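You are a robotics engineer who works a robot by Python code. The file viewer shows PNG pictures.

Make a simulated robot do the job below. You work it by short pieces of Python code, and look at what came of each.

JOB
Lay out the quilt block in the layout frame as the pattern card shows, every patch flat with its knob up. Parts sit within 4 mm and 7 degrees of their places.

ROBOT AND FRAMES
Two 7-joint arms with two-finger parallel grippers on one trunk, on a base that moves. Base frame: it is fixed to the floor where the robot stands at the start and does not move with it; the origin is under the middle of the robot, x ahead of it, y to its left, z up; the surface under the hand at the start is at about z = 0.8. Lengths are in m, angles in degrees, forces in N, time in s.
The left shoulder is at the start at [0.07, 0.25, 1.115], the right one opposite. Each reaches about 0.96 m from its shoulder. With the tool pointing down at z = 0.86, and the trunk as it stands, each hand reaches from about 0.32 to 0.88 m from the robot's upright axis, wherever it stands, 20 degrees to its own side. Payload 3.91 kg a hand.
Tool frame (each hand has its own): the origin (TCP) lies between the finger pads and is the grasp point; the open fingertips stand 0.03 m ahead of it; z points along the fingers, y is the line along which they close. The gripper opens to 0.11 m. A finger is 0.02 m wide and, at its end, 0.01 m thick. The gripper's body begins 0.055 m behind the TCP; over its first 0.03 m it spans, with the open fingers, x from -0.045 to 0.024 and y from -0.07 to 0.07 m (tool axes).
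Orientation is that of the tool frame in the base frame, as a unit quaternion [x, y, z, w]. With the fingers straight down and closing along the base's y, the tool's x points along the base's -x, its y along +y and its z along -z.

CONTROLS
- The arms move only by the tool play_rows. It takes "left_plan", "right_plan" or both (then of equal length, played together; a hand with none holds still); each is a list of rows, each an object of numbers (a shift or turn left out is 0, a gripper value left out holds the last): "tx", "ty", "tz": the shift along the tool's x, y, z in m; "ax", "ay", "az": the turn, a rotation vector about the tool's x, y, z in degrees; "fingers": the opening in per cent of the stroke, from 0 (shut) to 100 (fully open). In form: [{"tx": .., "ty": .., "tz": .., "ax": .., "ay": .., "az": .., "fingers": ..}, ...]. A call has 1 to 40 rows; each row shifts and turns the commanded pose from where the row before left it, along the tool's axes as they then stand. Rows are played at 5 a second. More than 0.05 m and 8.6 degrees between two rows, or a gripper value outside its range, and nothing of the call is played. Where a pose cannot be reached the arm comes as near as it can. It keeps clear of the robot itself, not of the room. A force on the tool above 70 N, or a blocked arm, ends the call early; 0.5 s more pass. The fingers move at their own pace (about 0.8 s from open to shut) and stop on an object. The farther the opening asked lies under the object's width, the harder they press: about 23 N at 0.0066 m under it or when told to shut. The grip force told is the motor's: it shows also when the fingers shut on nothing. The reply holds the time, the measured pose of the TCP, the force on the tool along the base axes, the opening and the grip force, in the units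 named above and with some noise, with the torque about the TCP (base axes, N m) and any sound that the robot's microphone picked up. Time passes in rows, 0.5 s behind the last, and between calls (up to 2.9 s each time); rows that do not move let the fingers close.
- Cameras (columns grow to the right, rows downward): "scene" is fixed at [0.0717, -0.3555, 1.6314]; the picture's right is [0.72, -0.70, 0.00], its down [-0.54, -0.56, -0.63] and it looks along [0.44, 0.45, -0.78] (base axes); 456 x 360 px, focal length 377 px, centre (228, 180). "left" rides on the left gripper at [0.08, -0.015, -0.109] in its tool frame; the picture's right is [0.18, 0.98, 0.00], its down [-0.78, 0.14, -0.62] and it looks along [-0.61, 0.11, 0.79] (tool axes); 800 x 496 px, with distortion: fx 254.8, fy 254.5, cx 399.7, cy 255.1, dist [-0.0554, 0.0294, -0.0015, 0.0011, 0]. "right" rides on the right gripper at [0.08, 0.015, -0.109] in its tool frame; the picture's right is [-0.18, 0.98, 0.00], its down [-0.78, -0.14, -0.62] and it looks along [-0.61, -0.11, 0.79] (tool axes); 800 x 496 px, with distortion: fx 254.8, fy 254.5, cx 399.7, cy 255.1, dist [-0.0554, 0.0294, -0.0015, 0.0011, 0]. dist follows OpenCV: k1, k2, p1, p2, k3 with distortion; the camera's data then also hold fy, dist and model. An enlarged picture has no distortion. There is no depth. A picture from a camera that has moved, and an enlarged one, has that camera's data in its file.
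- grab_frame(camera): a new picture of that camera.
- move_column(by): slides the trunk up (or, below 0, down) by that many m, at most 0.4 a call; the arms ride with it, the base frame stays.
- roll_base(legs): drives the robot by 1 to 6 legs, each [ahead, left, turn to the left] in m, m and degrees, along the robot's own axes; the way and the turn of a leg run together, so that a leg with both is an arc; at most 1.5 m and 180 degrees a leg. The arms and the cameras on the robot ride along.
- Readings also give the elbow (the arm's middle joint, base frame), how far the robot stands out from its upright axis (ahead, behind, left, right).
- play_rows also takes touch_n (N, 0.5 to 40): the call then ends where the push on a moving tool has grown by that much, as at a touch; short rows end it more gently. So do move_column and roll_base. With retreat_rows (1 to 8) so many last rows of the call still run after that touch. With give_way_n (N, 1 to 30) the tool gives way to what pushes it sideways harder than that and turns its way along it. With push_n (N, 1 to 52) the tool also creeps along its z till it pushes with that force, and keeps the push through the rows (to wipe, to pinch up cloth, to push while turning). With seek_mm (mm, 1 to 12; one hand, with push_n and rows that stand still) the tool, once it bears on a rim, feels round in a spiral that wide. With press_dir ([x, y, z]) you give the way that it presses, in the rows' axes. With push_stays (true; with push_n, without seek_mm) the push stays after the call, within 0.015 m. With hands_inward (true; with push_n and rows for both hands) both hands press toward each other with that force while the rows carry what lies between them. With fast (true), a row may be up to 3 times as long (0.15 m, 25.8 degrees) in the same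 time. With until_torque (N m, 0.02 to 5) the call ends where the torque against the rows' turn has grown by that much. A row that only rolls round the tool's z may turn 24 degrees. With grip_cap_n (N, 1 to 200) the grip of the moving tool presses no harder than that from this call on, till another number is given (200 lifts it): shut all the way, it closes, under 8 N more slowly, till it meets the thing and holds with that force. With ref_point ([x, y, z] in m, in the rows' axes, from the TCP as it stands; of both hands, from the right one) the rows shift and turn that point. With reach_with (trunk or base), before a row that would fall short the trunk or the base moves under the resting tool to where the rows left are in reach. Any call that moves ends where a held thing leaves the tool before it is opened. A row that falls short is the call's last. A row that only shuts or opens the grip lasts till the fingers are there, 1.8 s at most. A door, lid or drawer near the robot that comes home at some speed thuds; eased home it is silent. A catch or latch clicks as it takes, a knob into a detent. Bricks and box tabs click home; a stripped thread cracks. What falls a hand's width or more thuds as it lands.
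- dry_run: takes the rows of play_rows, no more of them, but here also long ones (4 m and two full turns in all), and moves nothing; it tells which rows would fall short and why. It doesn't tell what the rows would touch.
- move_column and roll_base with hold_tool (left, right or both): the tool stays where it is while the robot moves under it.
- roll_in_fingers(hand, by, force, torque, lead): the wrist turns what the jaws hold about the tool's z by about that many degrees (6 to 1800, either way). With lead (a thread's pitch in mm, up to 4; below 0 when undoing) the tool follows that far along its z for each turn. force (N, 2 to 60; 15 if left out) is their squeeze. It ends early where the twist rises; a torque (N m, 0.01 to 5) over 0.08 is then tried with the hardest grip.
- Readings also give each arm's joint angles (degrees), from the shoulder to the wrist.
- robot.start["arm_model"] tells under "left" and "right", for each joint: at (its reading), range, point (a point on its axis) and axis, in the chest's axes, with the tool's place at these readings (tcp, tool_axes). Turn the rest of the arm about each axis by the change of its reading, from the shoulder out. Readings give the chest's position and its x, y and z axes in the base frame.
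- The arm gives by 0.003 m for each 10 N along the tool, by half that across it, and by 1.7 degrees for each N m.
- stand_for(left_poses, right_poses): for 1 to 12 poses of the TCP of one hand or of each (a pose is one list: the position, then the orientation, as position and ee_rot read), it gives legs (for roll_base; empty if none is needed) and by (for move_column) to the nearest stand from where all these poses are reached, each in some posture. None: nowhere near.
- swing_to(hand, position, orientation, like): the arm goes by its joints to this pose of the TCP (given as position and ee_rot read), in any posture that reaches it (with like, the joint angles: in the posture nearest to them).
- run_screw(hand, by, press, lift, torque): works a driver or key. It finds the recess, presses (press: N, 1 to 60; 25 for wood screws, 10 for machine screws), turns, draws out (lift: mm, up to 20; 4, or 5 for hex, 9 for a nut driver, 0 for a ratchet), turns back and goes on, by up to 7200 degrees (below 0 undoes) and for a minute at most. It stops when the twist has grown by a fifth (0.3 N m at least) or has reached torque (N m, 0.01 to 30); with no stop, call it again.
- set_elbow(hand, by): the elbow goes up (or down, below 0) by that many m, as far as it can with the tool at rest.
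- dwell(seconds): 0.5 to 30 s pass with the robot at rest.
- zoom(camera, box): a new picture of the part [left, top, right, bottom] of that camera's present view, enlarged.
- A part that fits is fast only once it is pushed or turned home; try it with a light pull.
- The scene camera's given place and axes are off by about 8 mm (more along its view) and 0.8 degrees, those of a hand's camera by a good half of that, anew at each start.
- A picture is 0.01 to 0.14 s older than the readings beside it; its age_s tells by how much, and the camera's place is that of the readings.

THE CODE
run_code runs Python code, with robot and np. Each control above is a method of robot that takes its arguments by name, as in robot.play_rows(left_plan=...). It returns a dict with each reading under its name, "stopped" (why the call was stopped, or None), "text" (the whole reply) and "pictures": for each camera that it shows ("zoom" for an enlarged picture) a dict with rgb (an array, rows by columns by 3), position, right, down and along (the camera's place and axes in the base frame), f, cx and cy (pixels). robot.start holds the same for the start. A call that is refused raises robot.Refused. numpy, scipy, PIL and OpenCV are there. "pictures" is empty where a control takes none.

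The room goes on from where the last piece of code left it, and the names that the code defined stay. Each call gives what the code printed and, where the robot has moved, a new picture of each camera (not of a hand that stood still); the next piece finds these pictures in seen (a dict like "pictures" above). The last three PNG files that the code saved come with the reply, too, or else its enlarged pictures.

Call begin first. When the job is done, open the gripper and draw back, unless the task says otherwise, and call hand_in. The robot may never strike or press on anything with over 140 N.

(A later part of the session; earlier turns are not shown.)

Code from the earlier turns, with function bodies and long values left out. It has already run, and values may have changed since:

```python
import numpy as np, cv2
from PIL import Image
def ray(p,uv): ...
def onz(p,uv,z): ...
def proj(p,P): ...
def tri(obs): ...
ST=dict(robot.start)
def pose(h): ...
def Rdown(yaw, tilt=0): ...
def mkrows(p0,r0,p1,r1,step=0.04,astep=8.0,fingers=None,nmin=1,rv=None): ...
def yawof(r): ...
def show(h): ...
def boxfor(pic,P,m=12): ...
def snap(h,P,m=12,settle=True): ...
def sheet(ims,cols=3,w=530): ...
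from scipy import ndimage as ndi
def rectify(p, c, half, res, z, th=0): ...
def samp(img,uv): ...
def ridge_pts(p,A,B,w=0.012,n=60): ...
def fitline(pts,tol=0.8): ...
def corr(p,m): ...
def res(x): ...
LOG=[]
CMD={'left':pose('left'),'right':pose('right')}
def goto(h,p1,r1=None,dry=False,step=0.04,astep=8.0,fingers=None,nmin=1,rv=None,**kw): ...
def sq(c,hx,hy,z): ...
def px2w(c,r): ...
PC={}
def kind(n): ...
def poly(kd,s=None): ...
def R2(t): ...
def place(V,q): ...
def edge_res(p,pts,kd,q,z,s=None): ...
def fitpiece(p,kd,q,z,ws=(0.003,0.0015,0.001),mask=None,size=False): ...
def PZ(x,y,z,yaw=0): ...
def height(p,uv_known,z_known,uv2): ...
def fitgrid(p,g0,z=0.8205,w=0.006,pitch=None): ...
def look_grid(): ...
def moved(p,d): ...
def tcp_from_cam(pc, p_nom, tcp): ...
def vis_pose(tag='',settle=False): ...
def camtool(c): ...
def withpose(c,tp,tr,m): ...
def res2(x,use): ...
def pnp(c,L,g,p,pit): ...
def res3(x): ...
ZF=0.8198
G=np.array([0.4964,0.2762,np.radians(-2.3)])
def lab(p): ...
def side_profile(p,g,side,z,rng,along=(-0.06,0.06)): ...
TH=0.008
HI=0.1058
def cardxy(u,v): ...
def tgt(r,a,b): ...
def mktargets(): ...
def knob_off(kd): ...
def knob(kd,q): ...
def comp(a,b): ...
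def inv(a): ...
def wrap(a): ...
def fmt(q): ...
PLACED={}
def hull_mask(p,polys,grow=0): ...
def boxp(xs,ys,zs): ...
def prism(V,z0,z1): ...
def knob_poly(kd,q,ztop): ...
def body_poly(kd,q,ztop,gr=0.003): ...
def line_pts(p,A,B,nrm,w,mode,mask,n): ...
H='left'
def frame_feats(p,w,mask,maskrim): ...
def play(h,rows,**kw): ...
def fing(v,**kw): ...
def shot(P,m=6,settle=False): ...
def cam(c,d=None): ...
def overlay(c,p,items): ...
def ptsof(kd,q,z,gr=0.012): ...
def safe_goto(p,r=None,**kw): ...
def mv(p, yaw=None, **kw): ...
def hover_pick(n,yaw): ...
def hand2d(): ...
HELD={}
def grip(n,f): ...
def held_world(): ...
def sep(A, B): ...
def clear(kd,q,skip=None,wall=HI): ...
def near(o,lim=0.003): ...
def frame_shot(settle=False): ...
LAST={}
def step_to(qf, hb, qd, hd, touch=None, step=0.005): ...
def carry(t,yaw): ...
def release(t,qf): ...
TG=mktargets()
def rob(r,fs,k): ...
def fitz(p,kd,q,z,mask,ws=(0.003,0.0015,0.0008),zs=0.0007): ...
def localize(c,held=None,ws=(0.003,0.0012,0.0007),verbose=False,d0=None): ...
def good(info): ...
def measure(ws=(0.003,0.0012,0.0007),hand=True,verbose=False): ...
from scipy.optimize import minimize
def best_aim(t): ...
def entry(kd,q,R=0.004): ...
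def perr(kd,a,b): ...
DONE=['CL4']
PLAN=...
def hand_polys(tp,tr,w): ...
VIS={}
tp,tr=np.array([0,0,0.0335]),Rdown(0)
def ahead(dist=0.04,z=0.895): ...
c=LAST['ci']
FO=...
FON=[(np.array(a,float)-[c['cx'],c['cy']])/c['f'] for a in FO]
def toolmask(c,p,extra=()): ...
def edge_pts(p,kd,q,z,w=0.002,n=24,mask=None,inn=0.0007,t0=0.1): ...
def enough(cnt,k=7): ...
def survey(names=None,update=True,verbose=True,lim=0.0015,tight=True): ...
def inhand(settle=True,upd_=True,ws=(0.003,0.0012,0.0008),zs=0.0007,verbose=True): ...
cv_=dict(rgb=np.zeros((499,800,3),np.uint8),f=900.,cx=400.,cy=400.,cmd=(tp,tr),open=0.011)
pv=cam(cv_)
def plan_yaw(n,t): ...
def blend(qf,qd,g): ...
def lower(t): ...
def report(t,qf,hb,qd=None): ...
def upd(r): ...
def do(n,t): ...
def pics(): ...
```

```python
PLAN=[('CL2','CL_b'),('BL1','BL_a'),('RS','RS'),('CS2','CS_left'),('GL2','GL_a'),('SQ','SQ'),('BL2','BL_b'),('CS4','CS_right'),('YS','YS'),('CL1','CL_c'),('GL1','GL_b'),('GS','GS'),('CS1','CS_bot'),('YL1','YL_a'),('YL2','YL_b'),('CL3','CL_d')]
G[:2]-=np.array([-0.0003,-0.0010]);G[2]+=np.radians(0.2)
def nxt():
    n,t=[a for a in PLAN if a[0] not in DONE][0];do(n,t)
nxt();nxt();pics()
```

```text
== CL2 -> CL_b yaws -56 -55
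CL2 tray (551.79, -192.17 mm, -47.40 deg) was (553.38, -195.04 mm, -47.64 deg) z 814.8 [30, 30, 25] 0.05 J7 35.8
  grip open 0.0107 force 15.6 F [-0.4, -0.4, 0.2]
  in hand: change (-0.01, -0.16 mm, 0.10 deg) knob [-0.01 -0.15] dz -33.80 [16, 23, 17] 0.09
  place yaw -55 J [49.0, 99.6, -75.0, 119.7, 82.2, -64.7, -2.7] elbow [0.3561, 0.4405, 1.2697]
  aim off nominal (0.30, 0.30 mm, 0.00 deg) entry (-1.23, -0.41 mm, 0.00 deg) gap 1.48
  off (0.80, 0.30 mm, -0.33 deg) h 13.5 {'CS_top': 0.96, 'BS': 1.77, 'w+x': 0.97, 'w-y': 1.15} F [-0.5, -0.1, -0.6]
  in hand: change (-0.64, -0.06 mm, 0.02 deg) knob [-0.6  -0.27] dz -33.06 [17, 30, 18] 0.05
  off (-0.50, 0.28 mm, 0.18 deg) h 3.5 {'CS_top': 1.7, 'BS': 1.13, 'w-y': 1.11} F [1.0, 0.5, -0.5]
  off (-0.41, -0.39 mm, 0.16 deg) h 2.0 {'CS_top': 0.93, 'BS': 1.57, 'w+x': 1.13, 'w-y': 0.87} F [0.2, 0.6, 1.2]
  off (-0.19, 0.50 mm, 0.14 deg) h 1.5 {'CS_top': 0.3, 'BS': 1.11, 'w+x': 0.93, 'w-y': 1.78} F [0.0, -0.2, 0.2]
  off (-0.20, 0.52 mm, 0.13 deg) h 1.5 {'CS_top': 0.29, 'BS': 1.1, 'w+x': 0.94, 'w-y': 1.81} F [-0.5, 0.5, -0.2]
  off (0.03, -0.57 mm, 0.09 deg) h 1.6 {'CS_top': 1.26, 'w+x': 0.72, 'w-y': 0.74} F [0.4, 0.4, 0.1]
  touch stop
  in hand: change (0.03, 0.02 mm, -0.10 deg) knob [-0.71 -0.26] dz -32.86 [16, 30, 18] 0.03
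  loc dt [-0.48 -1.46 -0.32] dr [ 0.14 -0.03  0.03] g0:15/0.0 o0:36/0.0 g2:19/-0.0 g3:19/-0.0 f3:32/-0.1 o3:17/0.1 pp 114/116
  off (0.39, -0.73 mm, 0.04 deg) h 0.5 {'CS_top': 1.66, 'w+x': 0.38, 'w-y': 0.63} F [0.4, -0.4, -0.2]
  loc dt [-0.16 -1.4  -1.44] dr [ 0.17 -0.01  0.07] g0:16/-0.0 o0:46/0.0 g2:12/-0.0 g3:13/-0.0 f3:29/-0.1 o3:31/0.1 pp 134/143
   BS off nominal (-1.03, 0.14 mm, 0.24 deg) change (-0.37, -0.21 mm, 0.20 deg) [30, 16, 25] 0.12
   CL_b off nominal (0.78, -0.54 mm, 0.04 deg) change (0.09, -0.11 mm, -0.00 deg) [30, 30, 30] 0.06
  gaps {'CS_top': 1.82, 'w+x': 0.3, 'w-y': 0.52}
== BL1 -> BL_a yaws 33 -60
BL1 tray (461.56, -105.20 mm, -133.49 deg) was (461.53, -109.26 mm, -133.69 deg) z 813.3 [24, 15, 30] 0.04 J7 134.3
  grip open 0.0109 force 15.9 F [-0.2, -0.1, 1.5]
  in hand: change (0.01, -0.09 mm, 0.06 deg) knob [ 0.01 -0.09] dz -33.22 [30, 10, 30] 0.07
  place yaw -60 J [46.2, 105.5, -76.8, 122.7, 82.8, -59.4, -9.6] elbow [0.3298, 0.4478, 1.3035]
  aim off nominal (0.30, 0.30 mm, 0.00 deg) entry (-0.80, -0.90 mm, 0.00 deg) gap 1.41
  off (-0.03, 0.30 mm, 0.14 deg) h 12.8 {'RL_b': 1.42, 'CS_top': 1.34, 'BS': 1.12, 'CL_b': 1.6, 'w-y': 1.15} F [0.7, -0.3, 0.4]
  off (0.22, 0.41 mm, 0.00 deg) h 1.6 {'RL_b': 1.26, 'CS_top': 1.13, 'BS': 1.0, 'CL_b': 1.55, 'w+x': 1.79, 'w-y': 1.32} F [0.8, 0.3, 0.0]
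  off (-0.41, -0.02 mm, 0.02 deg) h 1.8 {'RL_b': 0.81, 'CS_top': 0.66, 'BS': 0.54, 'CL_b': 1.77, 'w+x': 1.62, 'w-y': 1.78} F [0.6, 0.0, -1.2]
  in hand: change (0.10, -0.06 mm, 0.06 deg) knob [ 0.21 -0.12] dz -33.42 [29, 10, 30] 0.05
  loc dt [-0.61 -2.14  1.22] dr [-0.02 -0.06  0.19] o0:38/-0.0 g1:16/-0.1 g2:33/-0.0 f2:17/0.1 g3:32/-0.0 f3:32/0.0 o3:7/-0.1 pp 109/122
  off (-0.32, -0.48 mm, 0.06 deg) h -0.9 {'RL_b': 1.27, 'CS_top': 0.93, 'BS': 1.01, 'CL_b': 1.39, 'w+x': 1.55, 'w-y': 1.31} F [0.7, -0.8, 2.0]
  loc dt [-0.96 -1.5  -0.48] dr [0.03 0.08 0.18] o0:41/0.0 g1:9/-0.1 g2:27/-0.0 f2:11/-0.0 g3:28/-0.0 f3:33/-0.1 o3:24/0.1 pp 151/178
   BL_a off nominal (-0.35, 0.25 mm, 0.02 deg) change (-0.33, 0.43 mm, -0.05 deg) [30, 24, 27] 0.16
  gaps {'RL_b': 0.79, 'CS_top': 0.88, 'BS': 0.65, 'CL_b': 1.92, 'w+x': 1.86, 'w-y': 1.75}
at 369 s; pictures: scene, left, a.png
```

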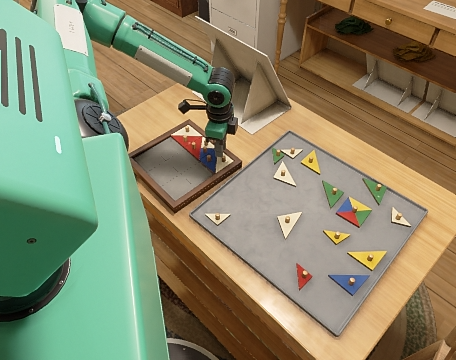

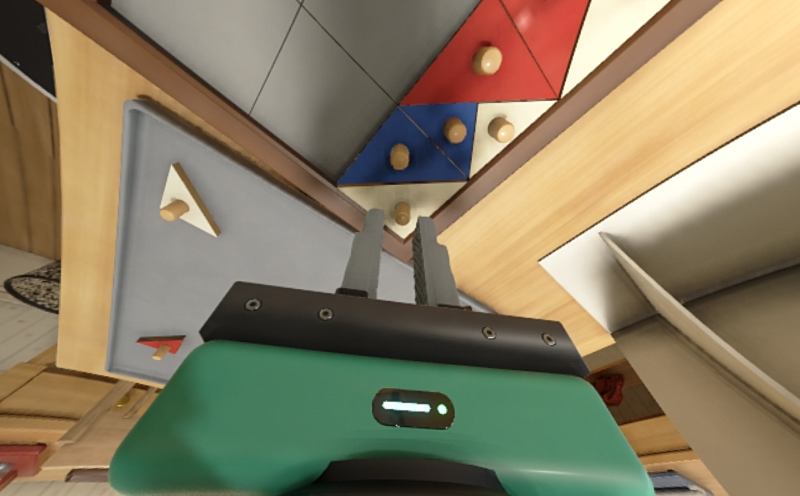

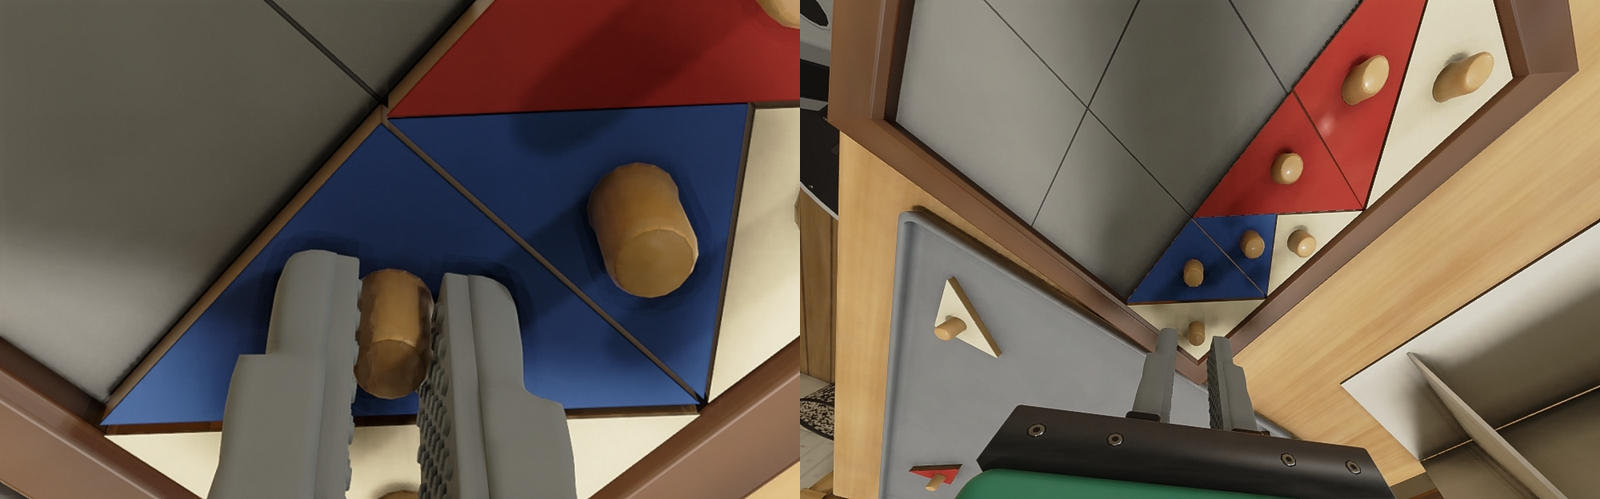

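```python
G[:2]-=np.array([-0.0003,-0.0006]);G[2]-=np.radians(0.05)
TB=np.array([0.0005,0.0004,0])
def best_aim(t):
    kd=kind(t);q0=TG[t]+TB
    def cost(x):
        o=clear(kd,q0+x*[1e-3,1e-3,0.02]);g=np.array([v*1000-(0.5 if k[0]=='w' else 0.25) for k,v in o.items()])
        return x[:2]@x[:2]+3*x[2]**2+12*np.sum(np.minimum(0,g)**2)
    return q0+minimize(cost,np.zeros(3),method='Nelder-Mead',options=dict(initial_simplex=np.r_[np.zeros((1,3)),np.eye(3)*0.4],xatol=0.01,fatol=1e-4)).x*[1e-3,1e-3,0.02]
nxt();nxt();pics()
```

```text
== RS -> RS yaws -158 65
RS tray (466.03, -190.54 mm, -45.36 deg) was (467.08, -194.90 mm, -45.61 deg) z 812.8 [30, 22, 18] 0.12 J7 -53.6
  grip open 0.0107 force 15.7 F [-0.9, 0.4, 1.3]
  in hand: change (-0.18, -0.21 mm, 0.36 deg) knob [-0.19 -0.22] dz -33.39 [27, 9, 9] 0.02
  place yaw 64 J [41.7, 118.5, -84.7, 116.4, 94.3, -46.5, 91.6] elbow [0.2693, 0.451, 1.3657]
  in hand: change (0.37, 0.05 mm, 0.05 deg) knob [ 0.17 -0.17] dz -33.54 [24, 6, 9] 0.11
  aim off nominal (-0.24, 0.41 mm, -0.19 deg) entry (-1.81, -0.38 mm, 0.00 deg) gap 2.00
  off (-0.13, 0.66 mm, -0.01 deg) h 13.5 {'w+y': 0.87} F [0.0, 0.1, -0.1]
  off (0.50, 1.18 mm, 0.16 deg) h 1.1 {'RL_a': 1.42, 'w+y': 0.31} F [-0.7, -0.3, -0.7]
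  off (0.06, -0.58 mm, 0.08 deg) h 1.8 {'RL_a': 0.08, 'RL_b': 0.76, 'w+y': 1.7} F [-0.4, -0.5, -0.6]
  off (0.04, -0.41 mm, 0.12 deg) h 1.8 {'RL_a': 0.07, 'RL_b': 0.94, 'w+y': 1.53} F [0.6, 0.1, 0.4]
  in hand: change (-0.01, 0.00 mm, 0.13 deg) knob [ 0.29 -0.15] dz -33.79 [25, 9, 10] 0.09
  loc dt [-1.69  0.04  1.5 ] dr [ 0.2   0.12 -0.12] o0:31/-0.0 g1:32/0.1 f1:23/0.1 o1:21/-0.2 g2:34/0.0 f2:24/0.1 o2:6/0.0 g3:16/-0.0 pp 135/135
  off (-0.27, 0.61 mm, 0.25 deg) h -1.4 {'RL_a': 0.32, 'RL_b': 1.99, 'w+y': 0.47} F [-0.2, 0.3, 0.5]
  loc dt [-1.67 -0.48  1.22] dr [ 0.16  0.15 -0.11] o0:36/0.0 g1:33/0.0 f1:32/-0.1 o1:38/0.0 g2:29/0.1 f2:25/-0.0 o2:7/-0.0 pp 146/180
   RS off nominal (-0.70, 0.30 mm, 0.02 deg) change (-0.18, -0.72 mm, -0.04 deg) [30, 14, 30] 0.12
  gaps {'RL_a': 0.63, 'RL_b': 1.29, 'w+y': 1.2}
== CS2 -> CS_left yaws 34 75
CS2 tray (758.21, 80.11 mm, -133.48 deg) was (758.31, 77.94 mm, -133.57 deg) z 812.2 [21, 11, 30] 0.03 J7 80.4
  grip open 0.011 force 16.2 F [-1.2, -0.1, -0.5]
  in hand: change (0.60, -0.08 mm, 0.14 deg) knob [ 0.6  -0.08] dz -33.19 [14, 5, 20] 0.11
  place yaw 75 J [41.6, 121.0, -87.7, 116.6, 95.8, -43.9, 98.3] elbow [0.2559, 0.4519, 1.3789]
  in hand: change (-0.29, -0.15 mm, -0.03 deg) knob [ 0.31 -0.23] dz -32.96 [18, 6, 21] 0.10
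  aim off nominal (0.13, 0.59 mm, 0.02 deg) entry (-3.56, -1.02 mm, 0.00 deg) gap 2.00
  off (-1.21, 0.99 mm, -0.18 deg) h 12.8 {'w+y': 0.43} F [-0.2, 0.0, -0.6]
  off (-0.60, 0.43 mm, -0.23 deg) h 2.1 {'w+y': 0.96} F [-0.1, 0.2, 0.3]
  off (0.32, -0.24 mm, -0.22 deg) h 2.6 {'CL_a': 1.55, 'RL_a': 0.51, 'RS': -0.32, 'w+y': 0.61} F [-0.2, -0.5, -0.4]
  off (0.22, -0.22 mm, -0.23 deg) h 2.7 {'CL_a': 1.63, 'RL_a': 0.61, 'RS': -0.23, 'w+y': 0.6} F [-0.4, 0.1, -0.8]
  touch stop
  in hand: change (0.04, 0.02 mm, 0.04 deg) knob [ 0.23 -0.19] dz -32.59 [18, 6, 20] 0.02
  loc dt [-2.19 -0.87  0.6 ] dr [ 0.02  0.2  -0.  ] g1:33/0.0 f1:13/0.1 o1:22/-0.1 g2:24/0.0 f2:20/0.0 o2:9/0.0 pp 82/86
  off (-0.05, 0.51 mm, -0.12 deg) h -0.3 {'RL_a': 1.33, 'RS': 0.54, 'w+y': -0.07} F [0.3, -1.4, -0.7]
  loc dt [-2.05 -1.5   0.61] dr [ 0.23 -0.07  0.01] o0:27/0.0 g1:33/-0.0 f1:15/-0.1 o1:49/0.0 g2:26/-0.0 f2:15/-0.0 pp 147/156
   CS_left off nominal (0.09, 0.85 mm, -0.01 deg) change (0.01, -0.26 mm, 0.08 deg) [30, 26, 30] 0.09
  gaps {'RL_a': 1.24, 'RS': 0.48, 'w+y': 0.24}
at 432 s; pictures: scene, left, a.png
```

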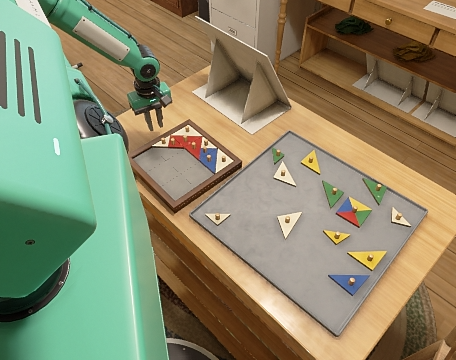

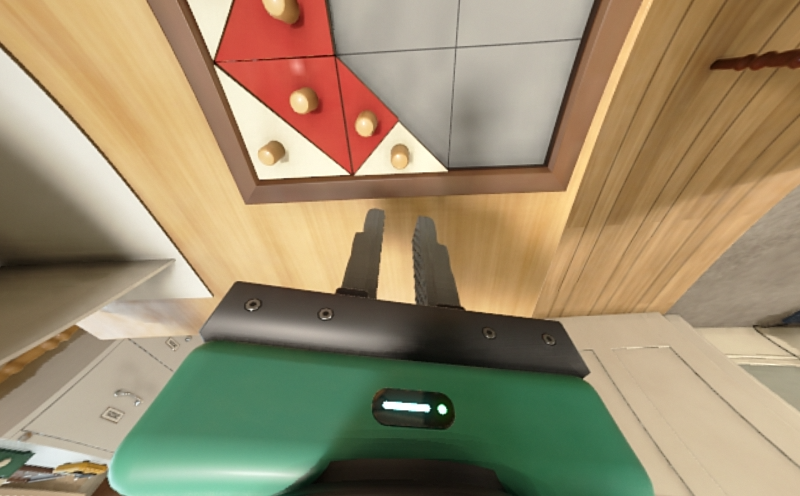

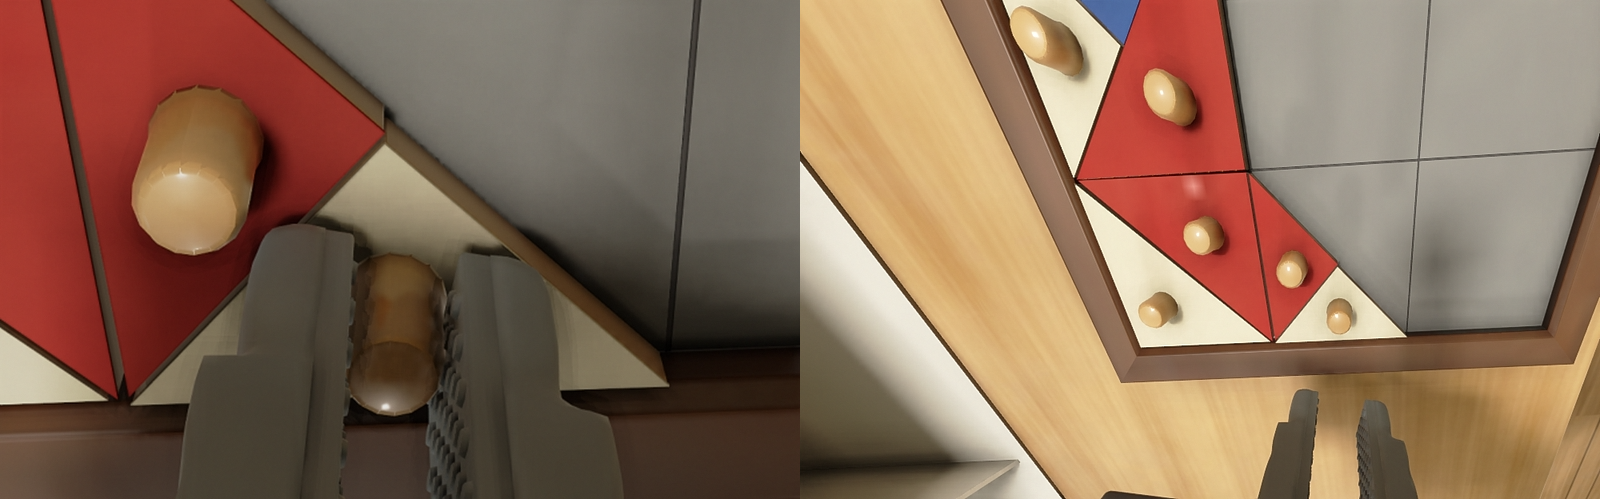

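```python
for n in PC:
    if n not in DONE and PC[n][1]<-0.05: PC[n][1]+=0.003
PC['GL2'][0]-=0.002;PC['GL2'][1]+=0.001
def recentre(g=0.5):
    cw=LAST['cw'];d=LAST['d'];lev=np.r_[G[:2],ZF]-cam(cw)['position'];dt=d[:3]+np.cross(d[3:],lev)
    G[:2]-=g*dt[:2];G[2]-=g*d[5]
    print('  frame now',fmt(G),'read-cmd',np.round((pose(H)[0]-CMD[H][0])*1000,1))
recentre()
def nxt():
    n,t=[a for a in PLAN if a[0] not in DONE][0];do(n,t);recentre(0.35)
nxt();nxt();pics()
```

```text
frame now (497.98, 278.46 mm, -2.16 deg) read-cmd [-2.5 -3.1  2. ]
== GL2 -> GL_a yaws -75 -180
GL2 tray (812.35, -172.89 mm, -30.11 deg) was (812.10, -173.78 mm, -31.85 deg) z 813.8 [27, 30, 21] 0.07 J7 -23.5
  grip open 0.011 force 15.9 F [-0.8, -0.3, -0.4]
  in hand: change (-0.12, -0.46 mm, 0.18 deg) knob [-0.12 -0.45] dz -34.05 [19, 30, 11] 0.05
  place yaw -182 J [46.2, 121.0, -89.7, 121.9, 89.0, -46.8, -150.5] elbow [0.2456, 0.4554, 1.3691]
  aim off nominal (0.12, 0.03 mm, -0.08 deg) entry (-1.42, -1.12 mm, 0.00 deg) gap 2.00
  off (-0.78, -1.20 mm, -0.14 deg) h 12.0 {} F [0.2, -0.1, 0.0]
  off (-0.67, -0.62 mm, -0.11 deg) h 2.3 {} F [0.1, 0.0, -0.6]
  off (0.36, -0.09 mm, -0.10 deg) h 1.7 {'RL_a': 0.47, 'RL_b': 0.31, 'RS': 0.01, 'CS_left': 0.81, 'w+y': 1.5} F [0.7, -0.3, 0.2]
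  in hand: change (-0.01, 0.19 mm, 0.10 deg) knob [ 0.04 -0.16] dz -34.58 [20, 30, 11] 0.03
  loc dt [ 0.06 -0.11  1.26] dr [-0.12 -0.19 -0.01] o1:32/-0.0 g2:28/-0.0 g3:24/0.0 f3:25/0.1 o3:18/-0.1 pp 212/220
  off (0.03, -0.22 mm, -0.00 deg) h -0.7 {'RL_a': 0.71, 'RL_b': 0.57, 'RS': 0.34, 'CS_left': 1.21, 'w+y': 1.67} F [0.4, -1.3, 2.2]
  loc dt [0.11 0.31 0.38] dr [-0.02 -0.02  0.01] g1:5/-0.1 f1:7/-0.1 o1:41/0.1 g2:33/0.1 f2:26/-0.0 o2:1/-0.3 g3:33/0.1 f3:33/0.1 o3:16/-0.1 pp 222/254
   RS off nominal (-0.05, 0.18 mm, 0.05 deg) change (0.60, -0.05 mm, 0.12 deg) [30, 5, 30] 0.10
   GL_a off nominal (0.57, -0.18 mm, -0.13 deg) change (0.41, 0.02 mm, -0.05 deg) [30, 30, 30] 0.11
  gaps {'RL_a': 0.47, 'RL_b': 0.27, 'RS': 0.14, 'CS_left': 0.83, 'w+y': 1.63}
  frame now (497.94, 278.36 mm, -2.16 deg) read-cmd [-1.  -1.   0.3]
== SQ -> SQ yaws -162 10
SQ tray (708.29, -168.92 mm, -174.18 deg) was (708.08, -171.49 mm, -174.34 deg) z 813.6 [19, 16, 30, 30] 0.04 J7 -93.2
  grip open 0.0105 force 15.7 F [-0.7, -0.6, -0.3]
  in hand: change (0.46, -0.15 mm, 0.01 deg) knob [ 0.46 -0.15] dz -32.77 [10, 18, 30, 30] 0.05
  place yaw 10 J [38.6, 116.8, -80.5, 126.1, 85.1, -47.2, 53.0] elbow [0.2854, 0.445, 1.3672]
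  aim off nominal (0.00, 0.16 mm, -0.13 deg) entry (-1.80, -1.77 mm, 0.00 deg) gap 2.00
  off (0.37, -1.45 mm, -0.18 deg) h 13.7 {'RL_b': 1.53, 'BS': 1.88, 'BL_a': 1.83} F [-0.7, 0.4, 0.1]
  off (-0.63, -0.28 mm, -0.20 deg) h 2.0 {} F [0.3, 0.4, -0.4]
  off (0.91, -0.20 mm, -0.22 deg) h 2.3 {'RL_a': 1.29, 'RL_b': -0.83, 'BS': -0.42, 'BL_a': 0.11, 'RS': 1.46, 'GL_a': 0.3} F [0.0, -0.6, -1.1]
  off (-0.43, 0.23 mm, -0.15 deg) h 2.5 {'RL_a': 0.83, 'RL_b': 0.56, 'BS': 0.88, 'BL_a': 0.83, 'RS': 1.0, 'GL_a': -0.08} F [0.6, 0.1, -0.4]
  off (0.42, -0.06 mm, -0.24 deg) h 1.8 {'RL_a': 1.16, 'RL_b': -0.35, 'BS': 0.09, 'BL_a': 0.25, 'RS': 1.33, 'GL_a': 0.14} F [0.8, 0.3, -0.6]
  off (-0.17, -0.31 mm, -0.17 deg) h 2.0 {'RL_a': 1.38, 'RL_b': 0.28, 'BS': 0.63, 'BL_a': 0.58, 'RS': 1.54, 'GL_a': 0.44} F [0.7, -0.6, -0.4]
  touch stop
  in hand: change (-0.02, -0.04 mm, -0.03 deg) knob [ 0.56 -0.24] dz -32.70 [11, 18, 30, 30] 0.07
  loc dt [-0.22 -0.82  0.72] dr [ 0.17  0.05 -0.19] g1:15/0.1 f1:16/0.1 o1:29/-0.1 g2:15/0.1 f2:40/-0.1 o2:30/0.1 g3:15/-0.0 f3:31/-0.0 o3:14/0.0 pp 61/73
  off (0.10, -0.06 mm, -0.20 deg) h -0.1 {'RL_a': 1.14, 'RL_b': 0.0, 'BS': 0.38, 'BL_a': 0.33, 'RS': 1.31, 'GL_a': 0.18} F [0.1, -0.3, -1.0]
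  loc dt [-0.61 -1.33  0.37] dr [ 0.17  0.12 -0.19] o0:10/-0.0 g1:16/0.0 f1:16/0.1 o1:43/-0.0 g2:16/-0.0 f2:27/-0.1 o2:16/0.0 g3:15/-0.0 f3:25/-0.1 o3:14/0.2 pp 142/215
   BS off nominal (-0.09, 0.94 mm, 0.10 deg) change (0.65, 0.60 mm, 0.02 deg) [22, 30, 9] 0.08
   RS off nominal (-0.60, 1.01 mm, 0.12 deg) change (-0.14, 0.80 mm, 0.16 deg) [27, 12, 30] 0.13
   GL_a off nominal (-0.05, 0.57 mm, -0.65 deg) change (-0.62, 0.74 mm, -0.51 deg) [19, 14, 29] 0.14
   SQ off nominal (-0.04, 0.17 mm, -0.35 deg) change (-0.14, 0.07 mm, -0.02 deg) [29, 30, 30, 24] 0.10
  gaps {'RL_a': 1.08, 'RL_b': 0.13, 'BS': 0.73, 'BL_a': 0.46, 'GL_a': 0.68}
  frame now (498.20, 278.74 mm, -2.09 deg) read-cmd [-1.6 -2.5  1.4]
at 496 s; pictures: scene, left, a.png
```

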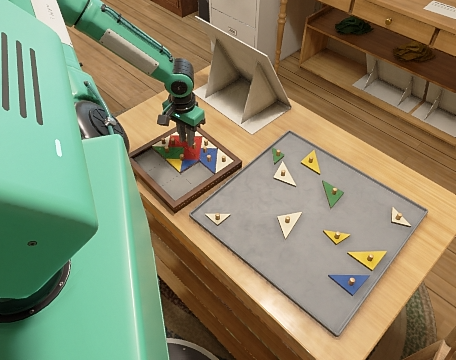

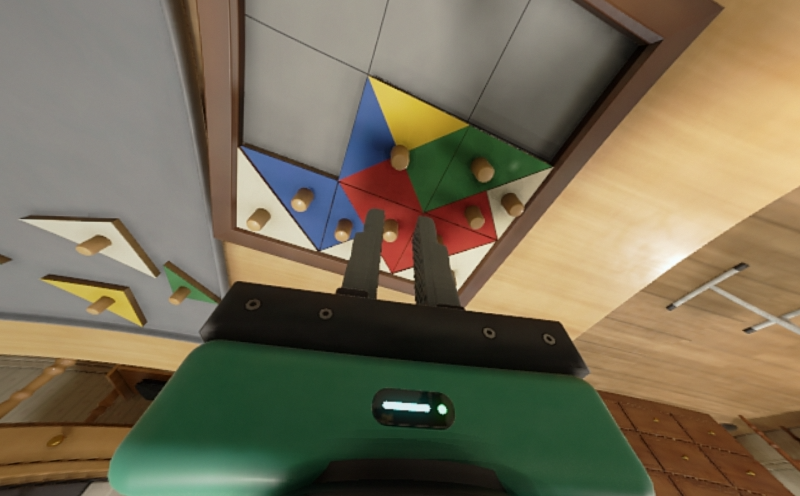

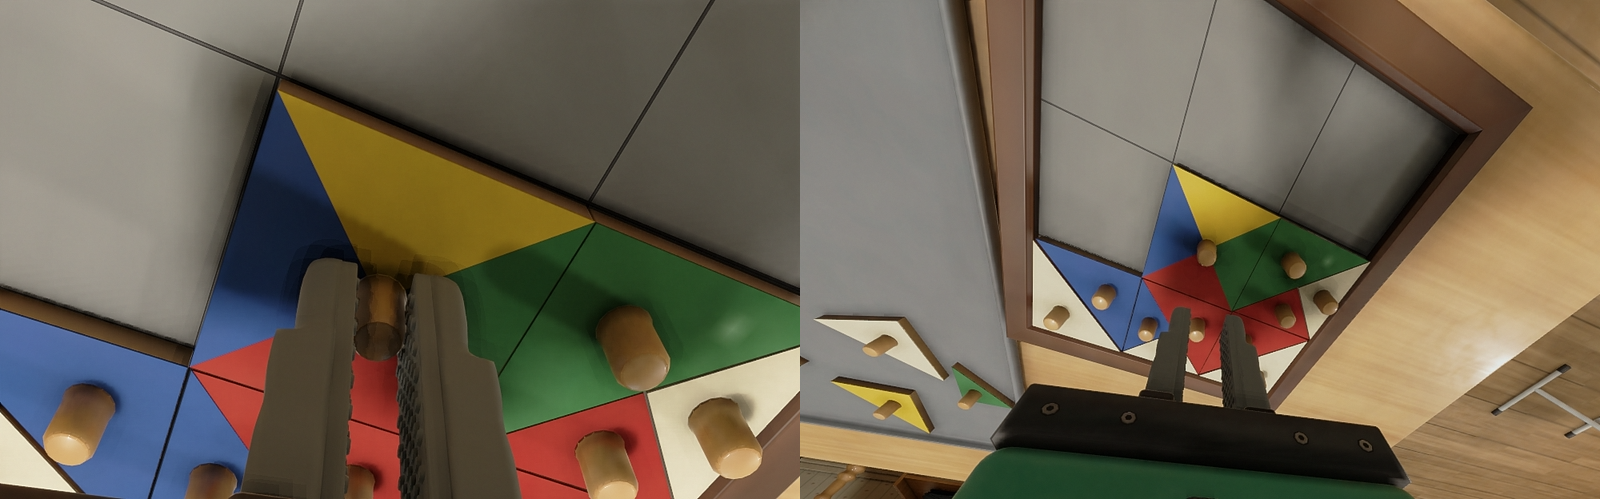

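```python
nxt();nxt();pics()
```

```text
== BL2 -> BL_b yaws 41 -140
BL2 tray (536.61, -274.65 mm, -135.28 deg) was (533.46, -279.03 mm, -135.72 deg) z 813.0 [29, 14, 27] 0.04 J7 135.1
  grip open 0.0106 force 15.2 F [0.4, -0.6, -0.1]
  in hand: change (0.13, -0.12 mm, -0.04 deg) knob [ 0.13 -0.11] dz -33.23 [30, 10, 30] 0.06
  place yaw -140 J [45.5, 110.1, -79.5, 128.6, 80.5, -56.3, -87.6] elbow [0.3073, 0.4508, 1.3209]
  aim off nominal (-0.00, 0.31 mm, 0.01 deg) entry (-1.07, -1.04 mm, 0.00 deg) gap 1.28
  off (-0.97, 0.28 mm, -0.13 deg) h 13.2 {'SQ': 1.06, 'w-y': 1.01} F [-0.2, -1.0, -0.8]
  off (-0.61, 0.10 mm, -0.17 deg) h 1.9 {'RL_b': 1.75, 'BL_a': 1.83, 'SQ': 1.25, 'w-y': 0.82} F [0.3, -0.2, 0.0]
  off (-0.20, -0.48 mm, -0.17 deg) h 2.1 {'RL_b': 1.27, 'BS': 1.3, 'BL_a': 0.34, 'SQ': 0.79, 'w-y': 1.27} F [0.2, -0.4, 0.5]
  off (-0.16, -0.03 mm, -0.15 deg) h 1.4 {'RL_b': 0.82, 'BS': 0.84, 'BL_a': 0.3, 'SQ': 0.34, 'w-y': 1.72} F [0.1, -0.3, -0.4]
  in hand: change (0.15, 0.14 mm, -0.03 deg) knob [ 0.27 -0.12] dz -33.27 [30, 9, 30] 0.03
  loc dt [ 0.   -0.62  1.19] dr [ 0.06 -0.03  0.09] o0:19/0.0 g1:15/0.0 f1:14/0.1 f2:25/0.0 o2:7/-0.3 g3:6/0.0 o3:11/-0.1 pp 150/183
  off (0.35, -0.06 mm, -0.18 deg) h -0.9 {'RL_b': 0.86, 'BS': 0.88, 'CL_b': 1.93, 'BL_a': -0.21, 'SQ': 0.37, 'w-y': 1.68} F [-0.3, 0.3, 1.5]
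  loc dt [-0.03 -0.56 -0.44] dr [0.11 0.03 0.1 ] o0:16/0.0 g1:15/-0.0 f1:10/0.0 g2:7/0.1 f2:49/0.1 o2:20/-0.2 g3:15/-0.0 f3:12/-0.1 o3:4/0.1 pp 135/189
   RL_b off nominal (0.35, 0.47 mm, -0.27 deg) change (0.70, 0.49 mm, -0.13 deg) [30, 16, 0] 0.06
   BL_a off nominal (0.63, 0.06 mm, -0.18 deg) change (1.02, -0.14 mm, -0.19 deg) [25, 13, 30] 0.14
   GL_a off nominal (0.52, 0.19 mm, -0.28 deg) change (0.57, -0.38 mm, 0.36 deg) [30, 0, 23] 0.04
   BL_b off nominal (0.60, 0.56 mm, -0.11 deg) change (0.26, 0.32 mm, 0.06 deg) [30, 5, 30] 0.11
  gaps {'RL_b': 0.68, 'BS': 0.56, 'CL_b': 1.95, 'BL_a': 0.56, 'SQ': 0.03}
  frame now (498.27, 278.89 mm, -2.13 deg) read-cmd [-2.8 -4.1  0.8]
== CS4 -> CS_right yaws -30 -105
CS4 tray (772.44, -263.18 mm, 162.68 deg) was (772.11, -264.37 mm, 162.50 deg) z 813.5 [22, 12, 30] 0.04 J7 29.1
  grip open 0.0109 force 15.4 F [-0.4, 0.4, -0.5]
  in hand: change (0.60, -0.15 mm, -0.28 deg) knob [ 0.59 -0.14] dz -33.66 [15, 4, 20] 0.06
  place yaw -105 J [43.3, 107.5, -76.8, 133.1, 76.5, -58.0, -44.0] elbow [0.3217, 0.4509, 1.3131]
  aim off nominal (0.50, 0.40 mm, 0.00 deg) entry (-1.88, 0.01 mm, 0.00 deg) gap 2.00
  off (-0.02, 0.41 mm, -0.05 deg) h 12.2 {'BL_b': 1.75, 'w-y': 1.89} F [0.4, -0.6, 0.1]
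  in hand: change (-0.37, -0.03 mm, -0.14 deg) knob [ 0.07 -0.16] dz -33.23 [19, 4, 19] 0.10
  off (0.28, 1.66 mm, -0.22 deg) h 2.3 {'BL_b': 0.66} F [0.0, -0.3, -0.2]
  off (0.71, -0.49 mm, -0.23 deg) h 2.6 {'CL_b': 0.97, 'BL_a': 0.77, 'BL_b': 0.55, 'w-y': 0.87} F [0.2, -0.1, 0.3]
  off (-0.63, 0.17 mm, -0.27 deg) h 2.5 {'BL_a': 1.68, 'BL_b': 1.02, 'w-y': 1.5} F [0.1, 0.5, 0.6]
  off (0.26, -0.11 mm, -0.23 deg) h 3.0 {'CL_b': 1.55, 'BL_a': 0.82, 'BL_b': 0.6, 'w-y': 1.24} F [-0.7, 0.2, 0.5]
  touch stop
  in hand: change (0.10, -0.11 mm, 0.05 deg) knob [-0.15 -0.31] dz -32.45 [20, 6, 20] 0.08
  loc dt [-0.5   0.16 -0.26] dr [ 0.13 -0.22 -0.22] o0:5/-0.0 g2:14/0.0 f2:9/-0.1 g3:14/-0.0 f3:14/0.1 o3:8/0.0 pp 142/150
  off (-0.38, 0.16 mm, -0.18 deg) h -0.1 {'BL_a': 1.4, 'BL_b': 0.88, 'w-y': 1.54} F [0.7, -0.1, 0.0]
  loc dt [-0.12  0.07 -0.27] dr [ 0.18 -0.1  -0.2 ] g2:15/0.0 f2:28/0.0 o2:18/-0.1 g3:16/-0.1 f3:14/0.1 o3:26/-0.0 pp 144/169
   RL_b off nominal (0.31, 0.45 mm, -0.29 deg) change (0.44, 0.33 mm, -0.12 deg) [17, 16, 0] 0.04
   BL_b off nominal (0.42, 1.28 mm, -0.04 deg) change (-0.19, 0.72 mm, 0.07 deg) [0, 30, 30] 0.08
   CS_right off nominal (0.53, 0.61 mm, -0.24 deg) change (0.41, 0.05 mm, -0.06 deg) [30, 26, 30] 0.07
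  gaps {'CL_b': 1.92, 'BL_a': 1.01, 'BL_b': 0.65, 'w-y': 1.56}
  frame now (498.13, 278.82 mm, -2.06 deg) read-cmd [-2.7 -3.7  0.9]
at 557 s; pictures: scene, left, a.png
```

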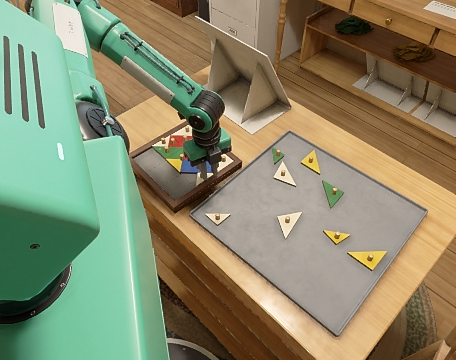

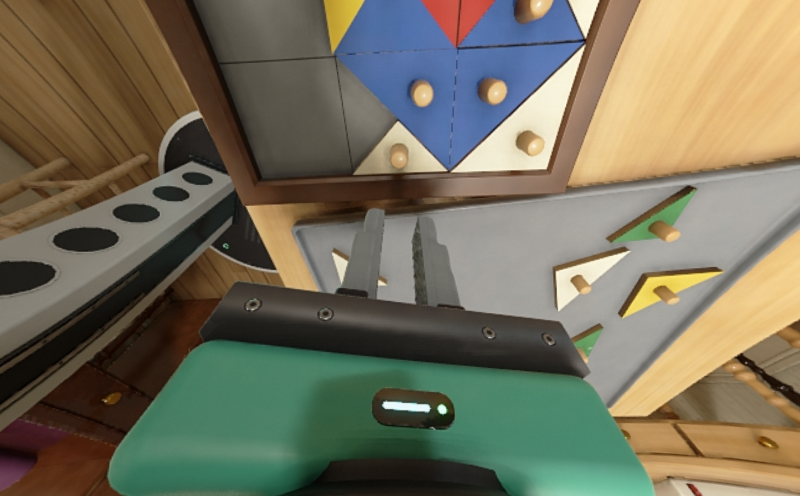

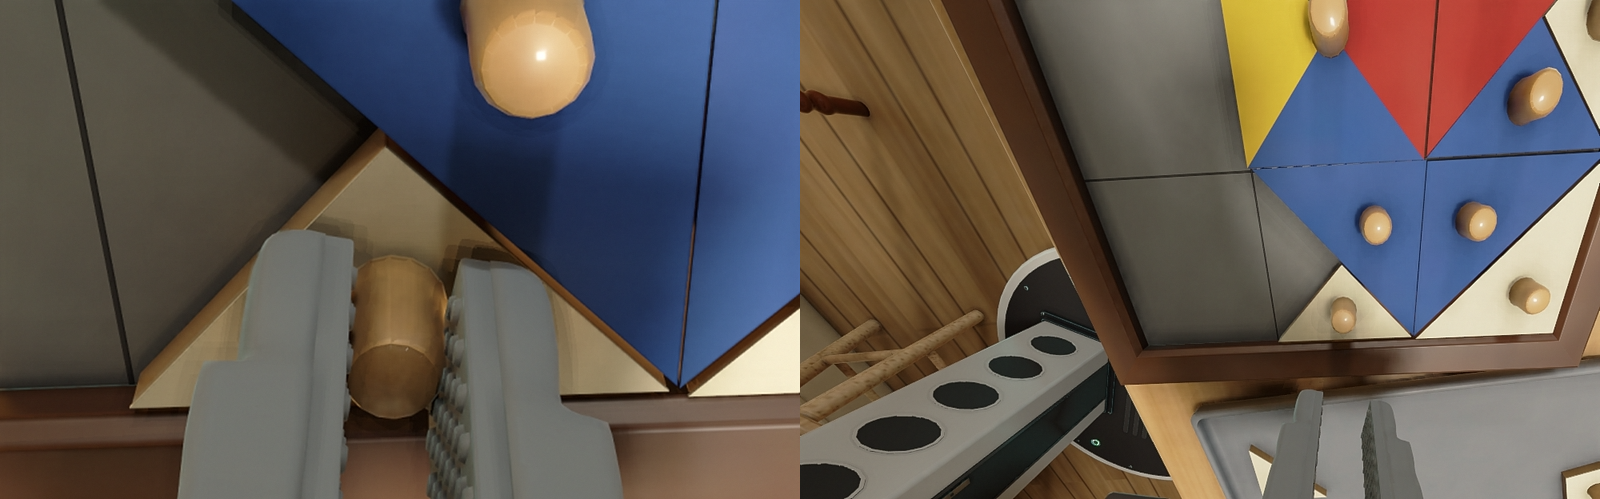

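```python
for n in PC:
    if n not in DONE: PC[n][:2]+=[0.0005,0.0015]
def ahead(dist=0.04,z=0.895):
    a=np.radians(yawof(CMD[H][1])+10);p=CMD[H][0]
    for dd in(dist,dist*0.6,dist*0.3):
        tp=[p[0]+dd*np.cos(a),p[1]+dd*np.sin(a),z]
        if 'every row' in goto(H,tp,dry=True): mv(tp,step=0.02);return
nxt();nxt();pics()
```

```text
== YS -> YS yaws -179 -35
YS tray (613.23, -181.37 mm, -145.79 deg) was (612.86, -182.84 mm, -146.04 deg) z 813.2 [28, 30, 7] 0.04 J7 -95.4
  grip open 0.0109 force 15.6 F [0.2, 1.0, -0.1]
  in hand: change (0.87, 0.01 mm, 0.17 deg) knob [0.86 0.01] dz -32.38 [13, 25, 8] 0.09
  place yaw -35 J [39.4, 112.1, -78.2, 134.5, 75.8, -52.3, 24.1] elbow [0.306, 0.4506, 1.3432]
  aim off nominal (0.50, 0.40 mm, 0.00 deg) entry (-2.50, -0.10 mm, 0.00 deg) gap 2.00
  off (0.69, 0.20 mm, 0.17 deg) h 12.3 {'SQ': 1.47, 'CS_right': 1.58, 'w-y': 1.97} F [0.1, -0.5, 0.1]
  off (0.75, -0.52 mm, -0.02 deg) h 2.2 {'SQ': 1.83, 'CS_right': 1.13, 'w-y': 1.28} F [0.4, -0.3, -0.1]
  off (-0.24, -0.24 mm, -0.03 deg) h 2.6 {'SQ': 1.19, 'BL_b': 1.23, 'CS_right': 0.34, 'w-y': 1.67} F [0.6, -0.1, -0.8]
  touch stop
  in hand: change (0.07, -0.01 mm, -0.09 deg) knob [ 0.75 -0.19] dz -31.83 [13, 24, 8] 0.07
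  loc dt [-0.41  0.44  0.67] dr [0.09 0.18 0.38] o0:11/-0.1 g1:15/-0.0 f1:9/0.0 o1:29/-0.0 o2:17/0.1 g3:15/-0.0 f3:15/-0.1 o3:20/-0.0 pp 105/178
  off (-0.26, 0.01 mm, -0.13 deg) h -0.7 {'SQ': 0.92, 'BL_b': 1.06, 'CS_right': 0.58, 'w-y': 1.94} F [0.9, -0.9, -0.3]
  loc dt [-1.11 -0.14  0.43] dr [0.03 0.04 0.21] o0:35/-0.1 g1:8/0.0 o1:31/-0.0 f2:12/-0.0 g3:15/-0.0 f3:15/-0.1 o3:28/0.1 pp 238/313
   RL_b off nominal (0.42, -0.01 mm, -0.50 deg) change (0.42, -0.23 mm, -0.29 deg) [30, 20, 27] 0.12
   BS off nominal (-0.16, 0.83 mm, 0.03 deg) change (0.40, 0.33 mm, -0.00 deg) [30, 30, 12] 0.08
   RS off nominal (-0.14, 0.60 mm, -0.12 deg) change (0.46, -0.41 mm, -0.23 deg) [30, 1, 30] 0.06
   GL_a off nominal (0.54, 0.28 mm, -0.31 deg) change (0.42, -0.17 mm, 0.23 deg) [30, 0, 30] 0.07
   YS off nominal (-1.40, 0.53 mm, -0.39 deg) change (-1.64, 0.12 mm, -0.27 deg) [30, 30, 23] 0.08
  gaps {'SQ': 1.12, 'BL_b': 1.99, 'CS_right': 1.78}
  frame now (498.64, 278.87 mm, -2.13 deg) read-cmd [-2.2 -2.4  1.6]
== CL1 -> CL_c yaws 45 75
CL1 tray (560.51, -71.05 mm, 103.10 deg) was (559.63, -70.85 mm, 102.80 deg) z 812.9 [29, 30, 17] 0.04 J7 128.5
  grip open 0.0109 force 15.1 F [0.6, 0.5, 1.3]
  in hand: change (-0.20, -0.14 mm, -0.09 deg) knob [-0.19 -0.14] dz -33.63 [20, 27, 8] 0.08
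  place yaw 75 J [34.8, 128.8, -94.7, 126.6, 90.5, -31.2, 100.7] elbow [0.2323, 0.4311, 1.4305]
  aim off nominal (0.50, 0.40 mm, 0.00 deg) entry (-0.48, -0.41 mm, 0.00 deg) gap 1.61
  off (-0.84, 0.39 mm, -0.00 deg) h 12.0 {'CS_left': 1.93, 'w-x': 0.27, 'w+y': 0.72} F [-0.1, -0.5, 0.3]
  off (-0.87, 0.35 mm, -0.01 deg) h 12.1 {'CS_left': 1.98, 'w-x': 0.23, 'w+y': 0.75} F [0.0, -0.2, 0.4]
  off (1.74, -0.04 mm, 0.19 deg) h 12.7 {'CS_left': 0.35, 'GL_a': -0.05, 'w+y': 0.99} F [0.3, -0.3, -0.1]
  off (-1.93, -0.34 mm, 0.01 deg) h 11.8 {'w-x': -0.83, 'w+y': 1.43} F [0.0, 0.4, 0.1]
  off (0.29, -0.56 mm, 0.01 deg) h 11.2 {'CS_left': 1.8, 'GL_a': 1.32, 'w-x': 1.39, 'w+y': 1.66} F [0.4, -0.6, -0.4]
  off (0.54, 0.07 mm, 0.01 deg) h 2.7 {'CS_left': 1.17, 'GL_a': 1.07, 'w-x': 1.65, 'w+y': 1.03} F [-0.2, -0.3, -0.6]
  touch stop
  in hand: change (-0.01, 0.00 mm, 0.00 deg) knob [-0.34 -0.22] dz -33.42 [21, 30, 8] 0.02
  loc dt [-2.16 -0.9  -0.02] dr [ 0.07  0.02 -0.03] o0:19/0.0 g1:15/0.0 o2:11/0.0 pp 175/203
  off (-0.17, -0.49 mm, 0.01 deg) h -0.6 {'CS_left': 1.43, 'GL_a': 1.29, 'w-x': 1.42, 'w+y': 1.17} F [0.0, 0.1, 0.3]
  loc dt [-1.73 -1.23 -0.24] dr [ 0.09  0.03 -0.02] o0:21/-0.0 g1:16/0.1 o1:46/-0.0 o2:9/0.4 pp 192/222
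   RS off nominal (-0.01, 0.52 mm, -0.17 deg) change (0.46, -0.37 mm, -0.22 deg) [30, 0, 30] 0.04
   GL_a off nominal (0.76, 0.16 mm, -0.32 deg) change (0.51, -0.24 mm, 0.15 deg) [30, 11, 30] 0.12
   CL_c off nominal (0.54, -0.41 mm, 0.03 deg) change (0.20, -0.32 mm, 0.02 deg) [30, 30, 30] 0.10
  gaps {'CS_left': 1.52, 'GL_a': 1.49, 'w-x': 1.62, 'w+y': 1.48}
  frame now (499.27, 279.29 mm, -2.13 deg) read-cmd [-3.6 -3.7  0.9]
at 612 s; pictures: scene, left, a.png
```

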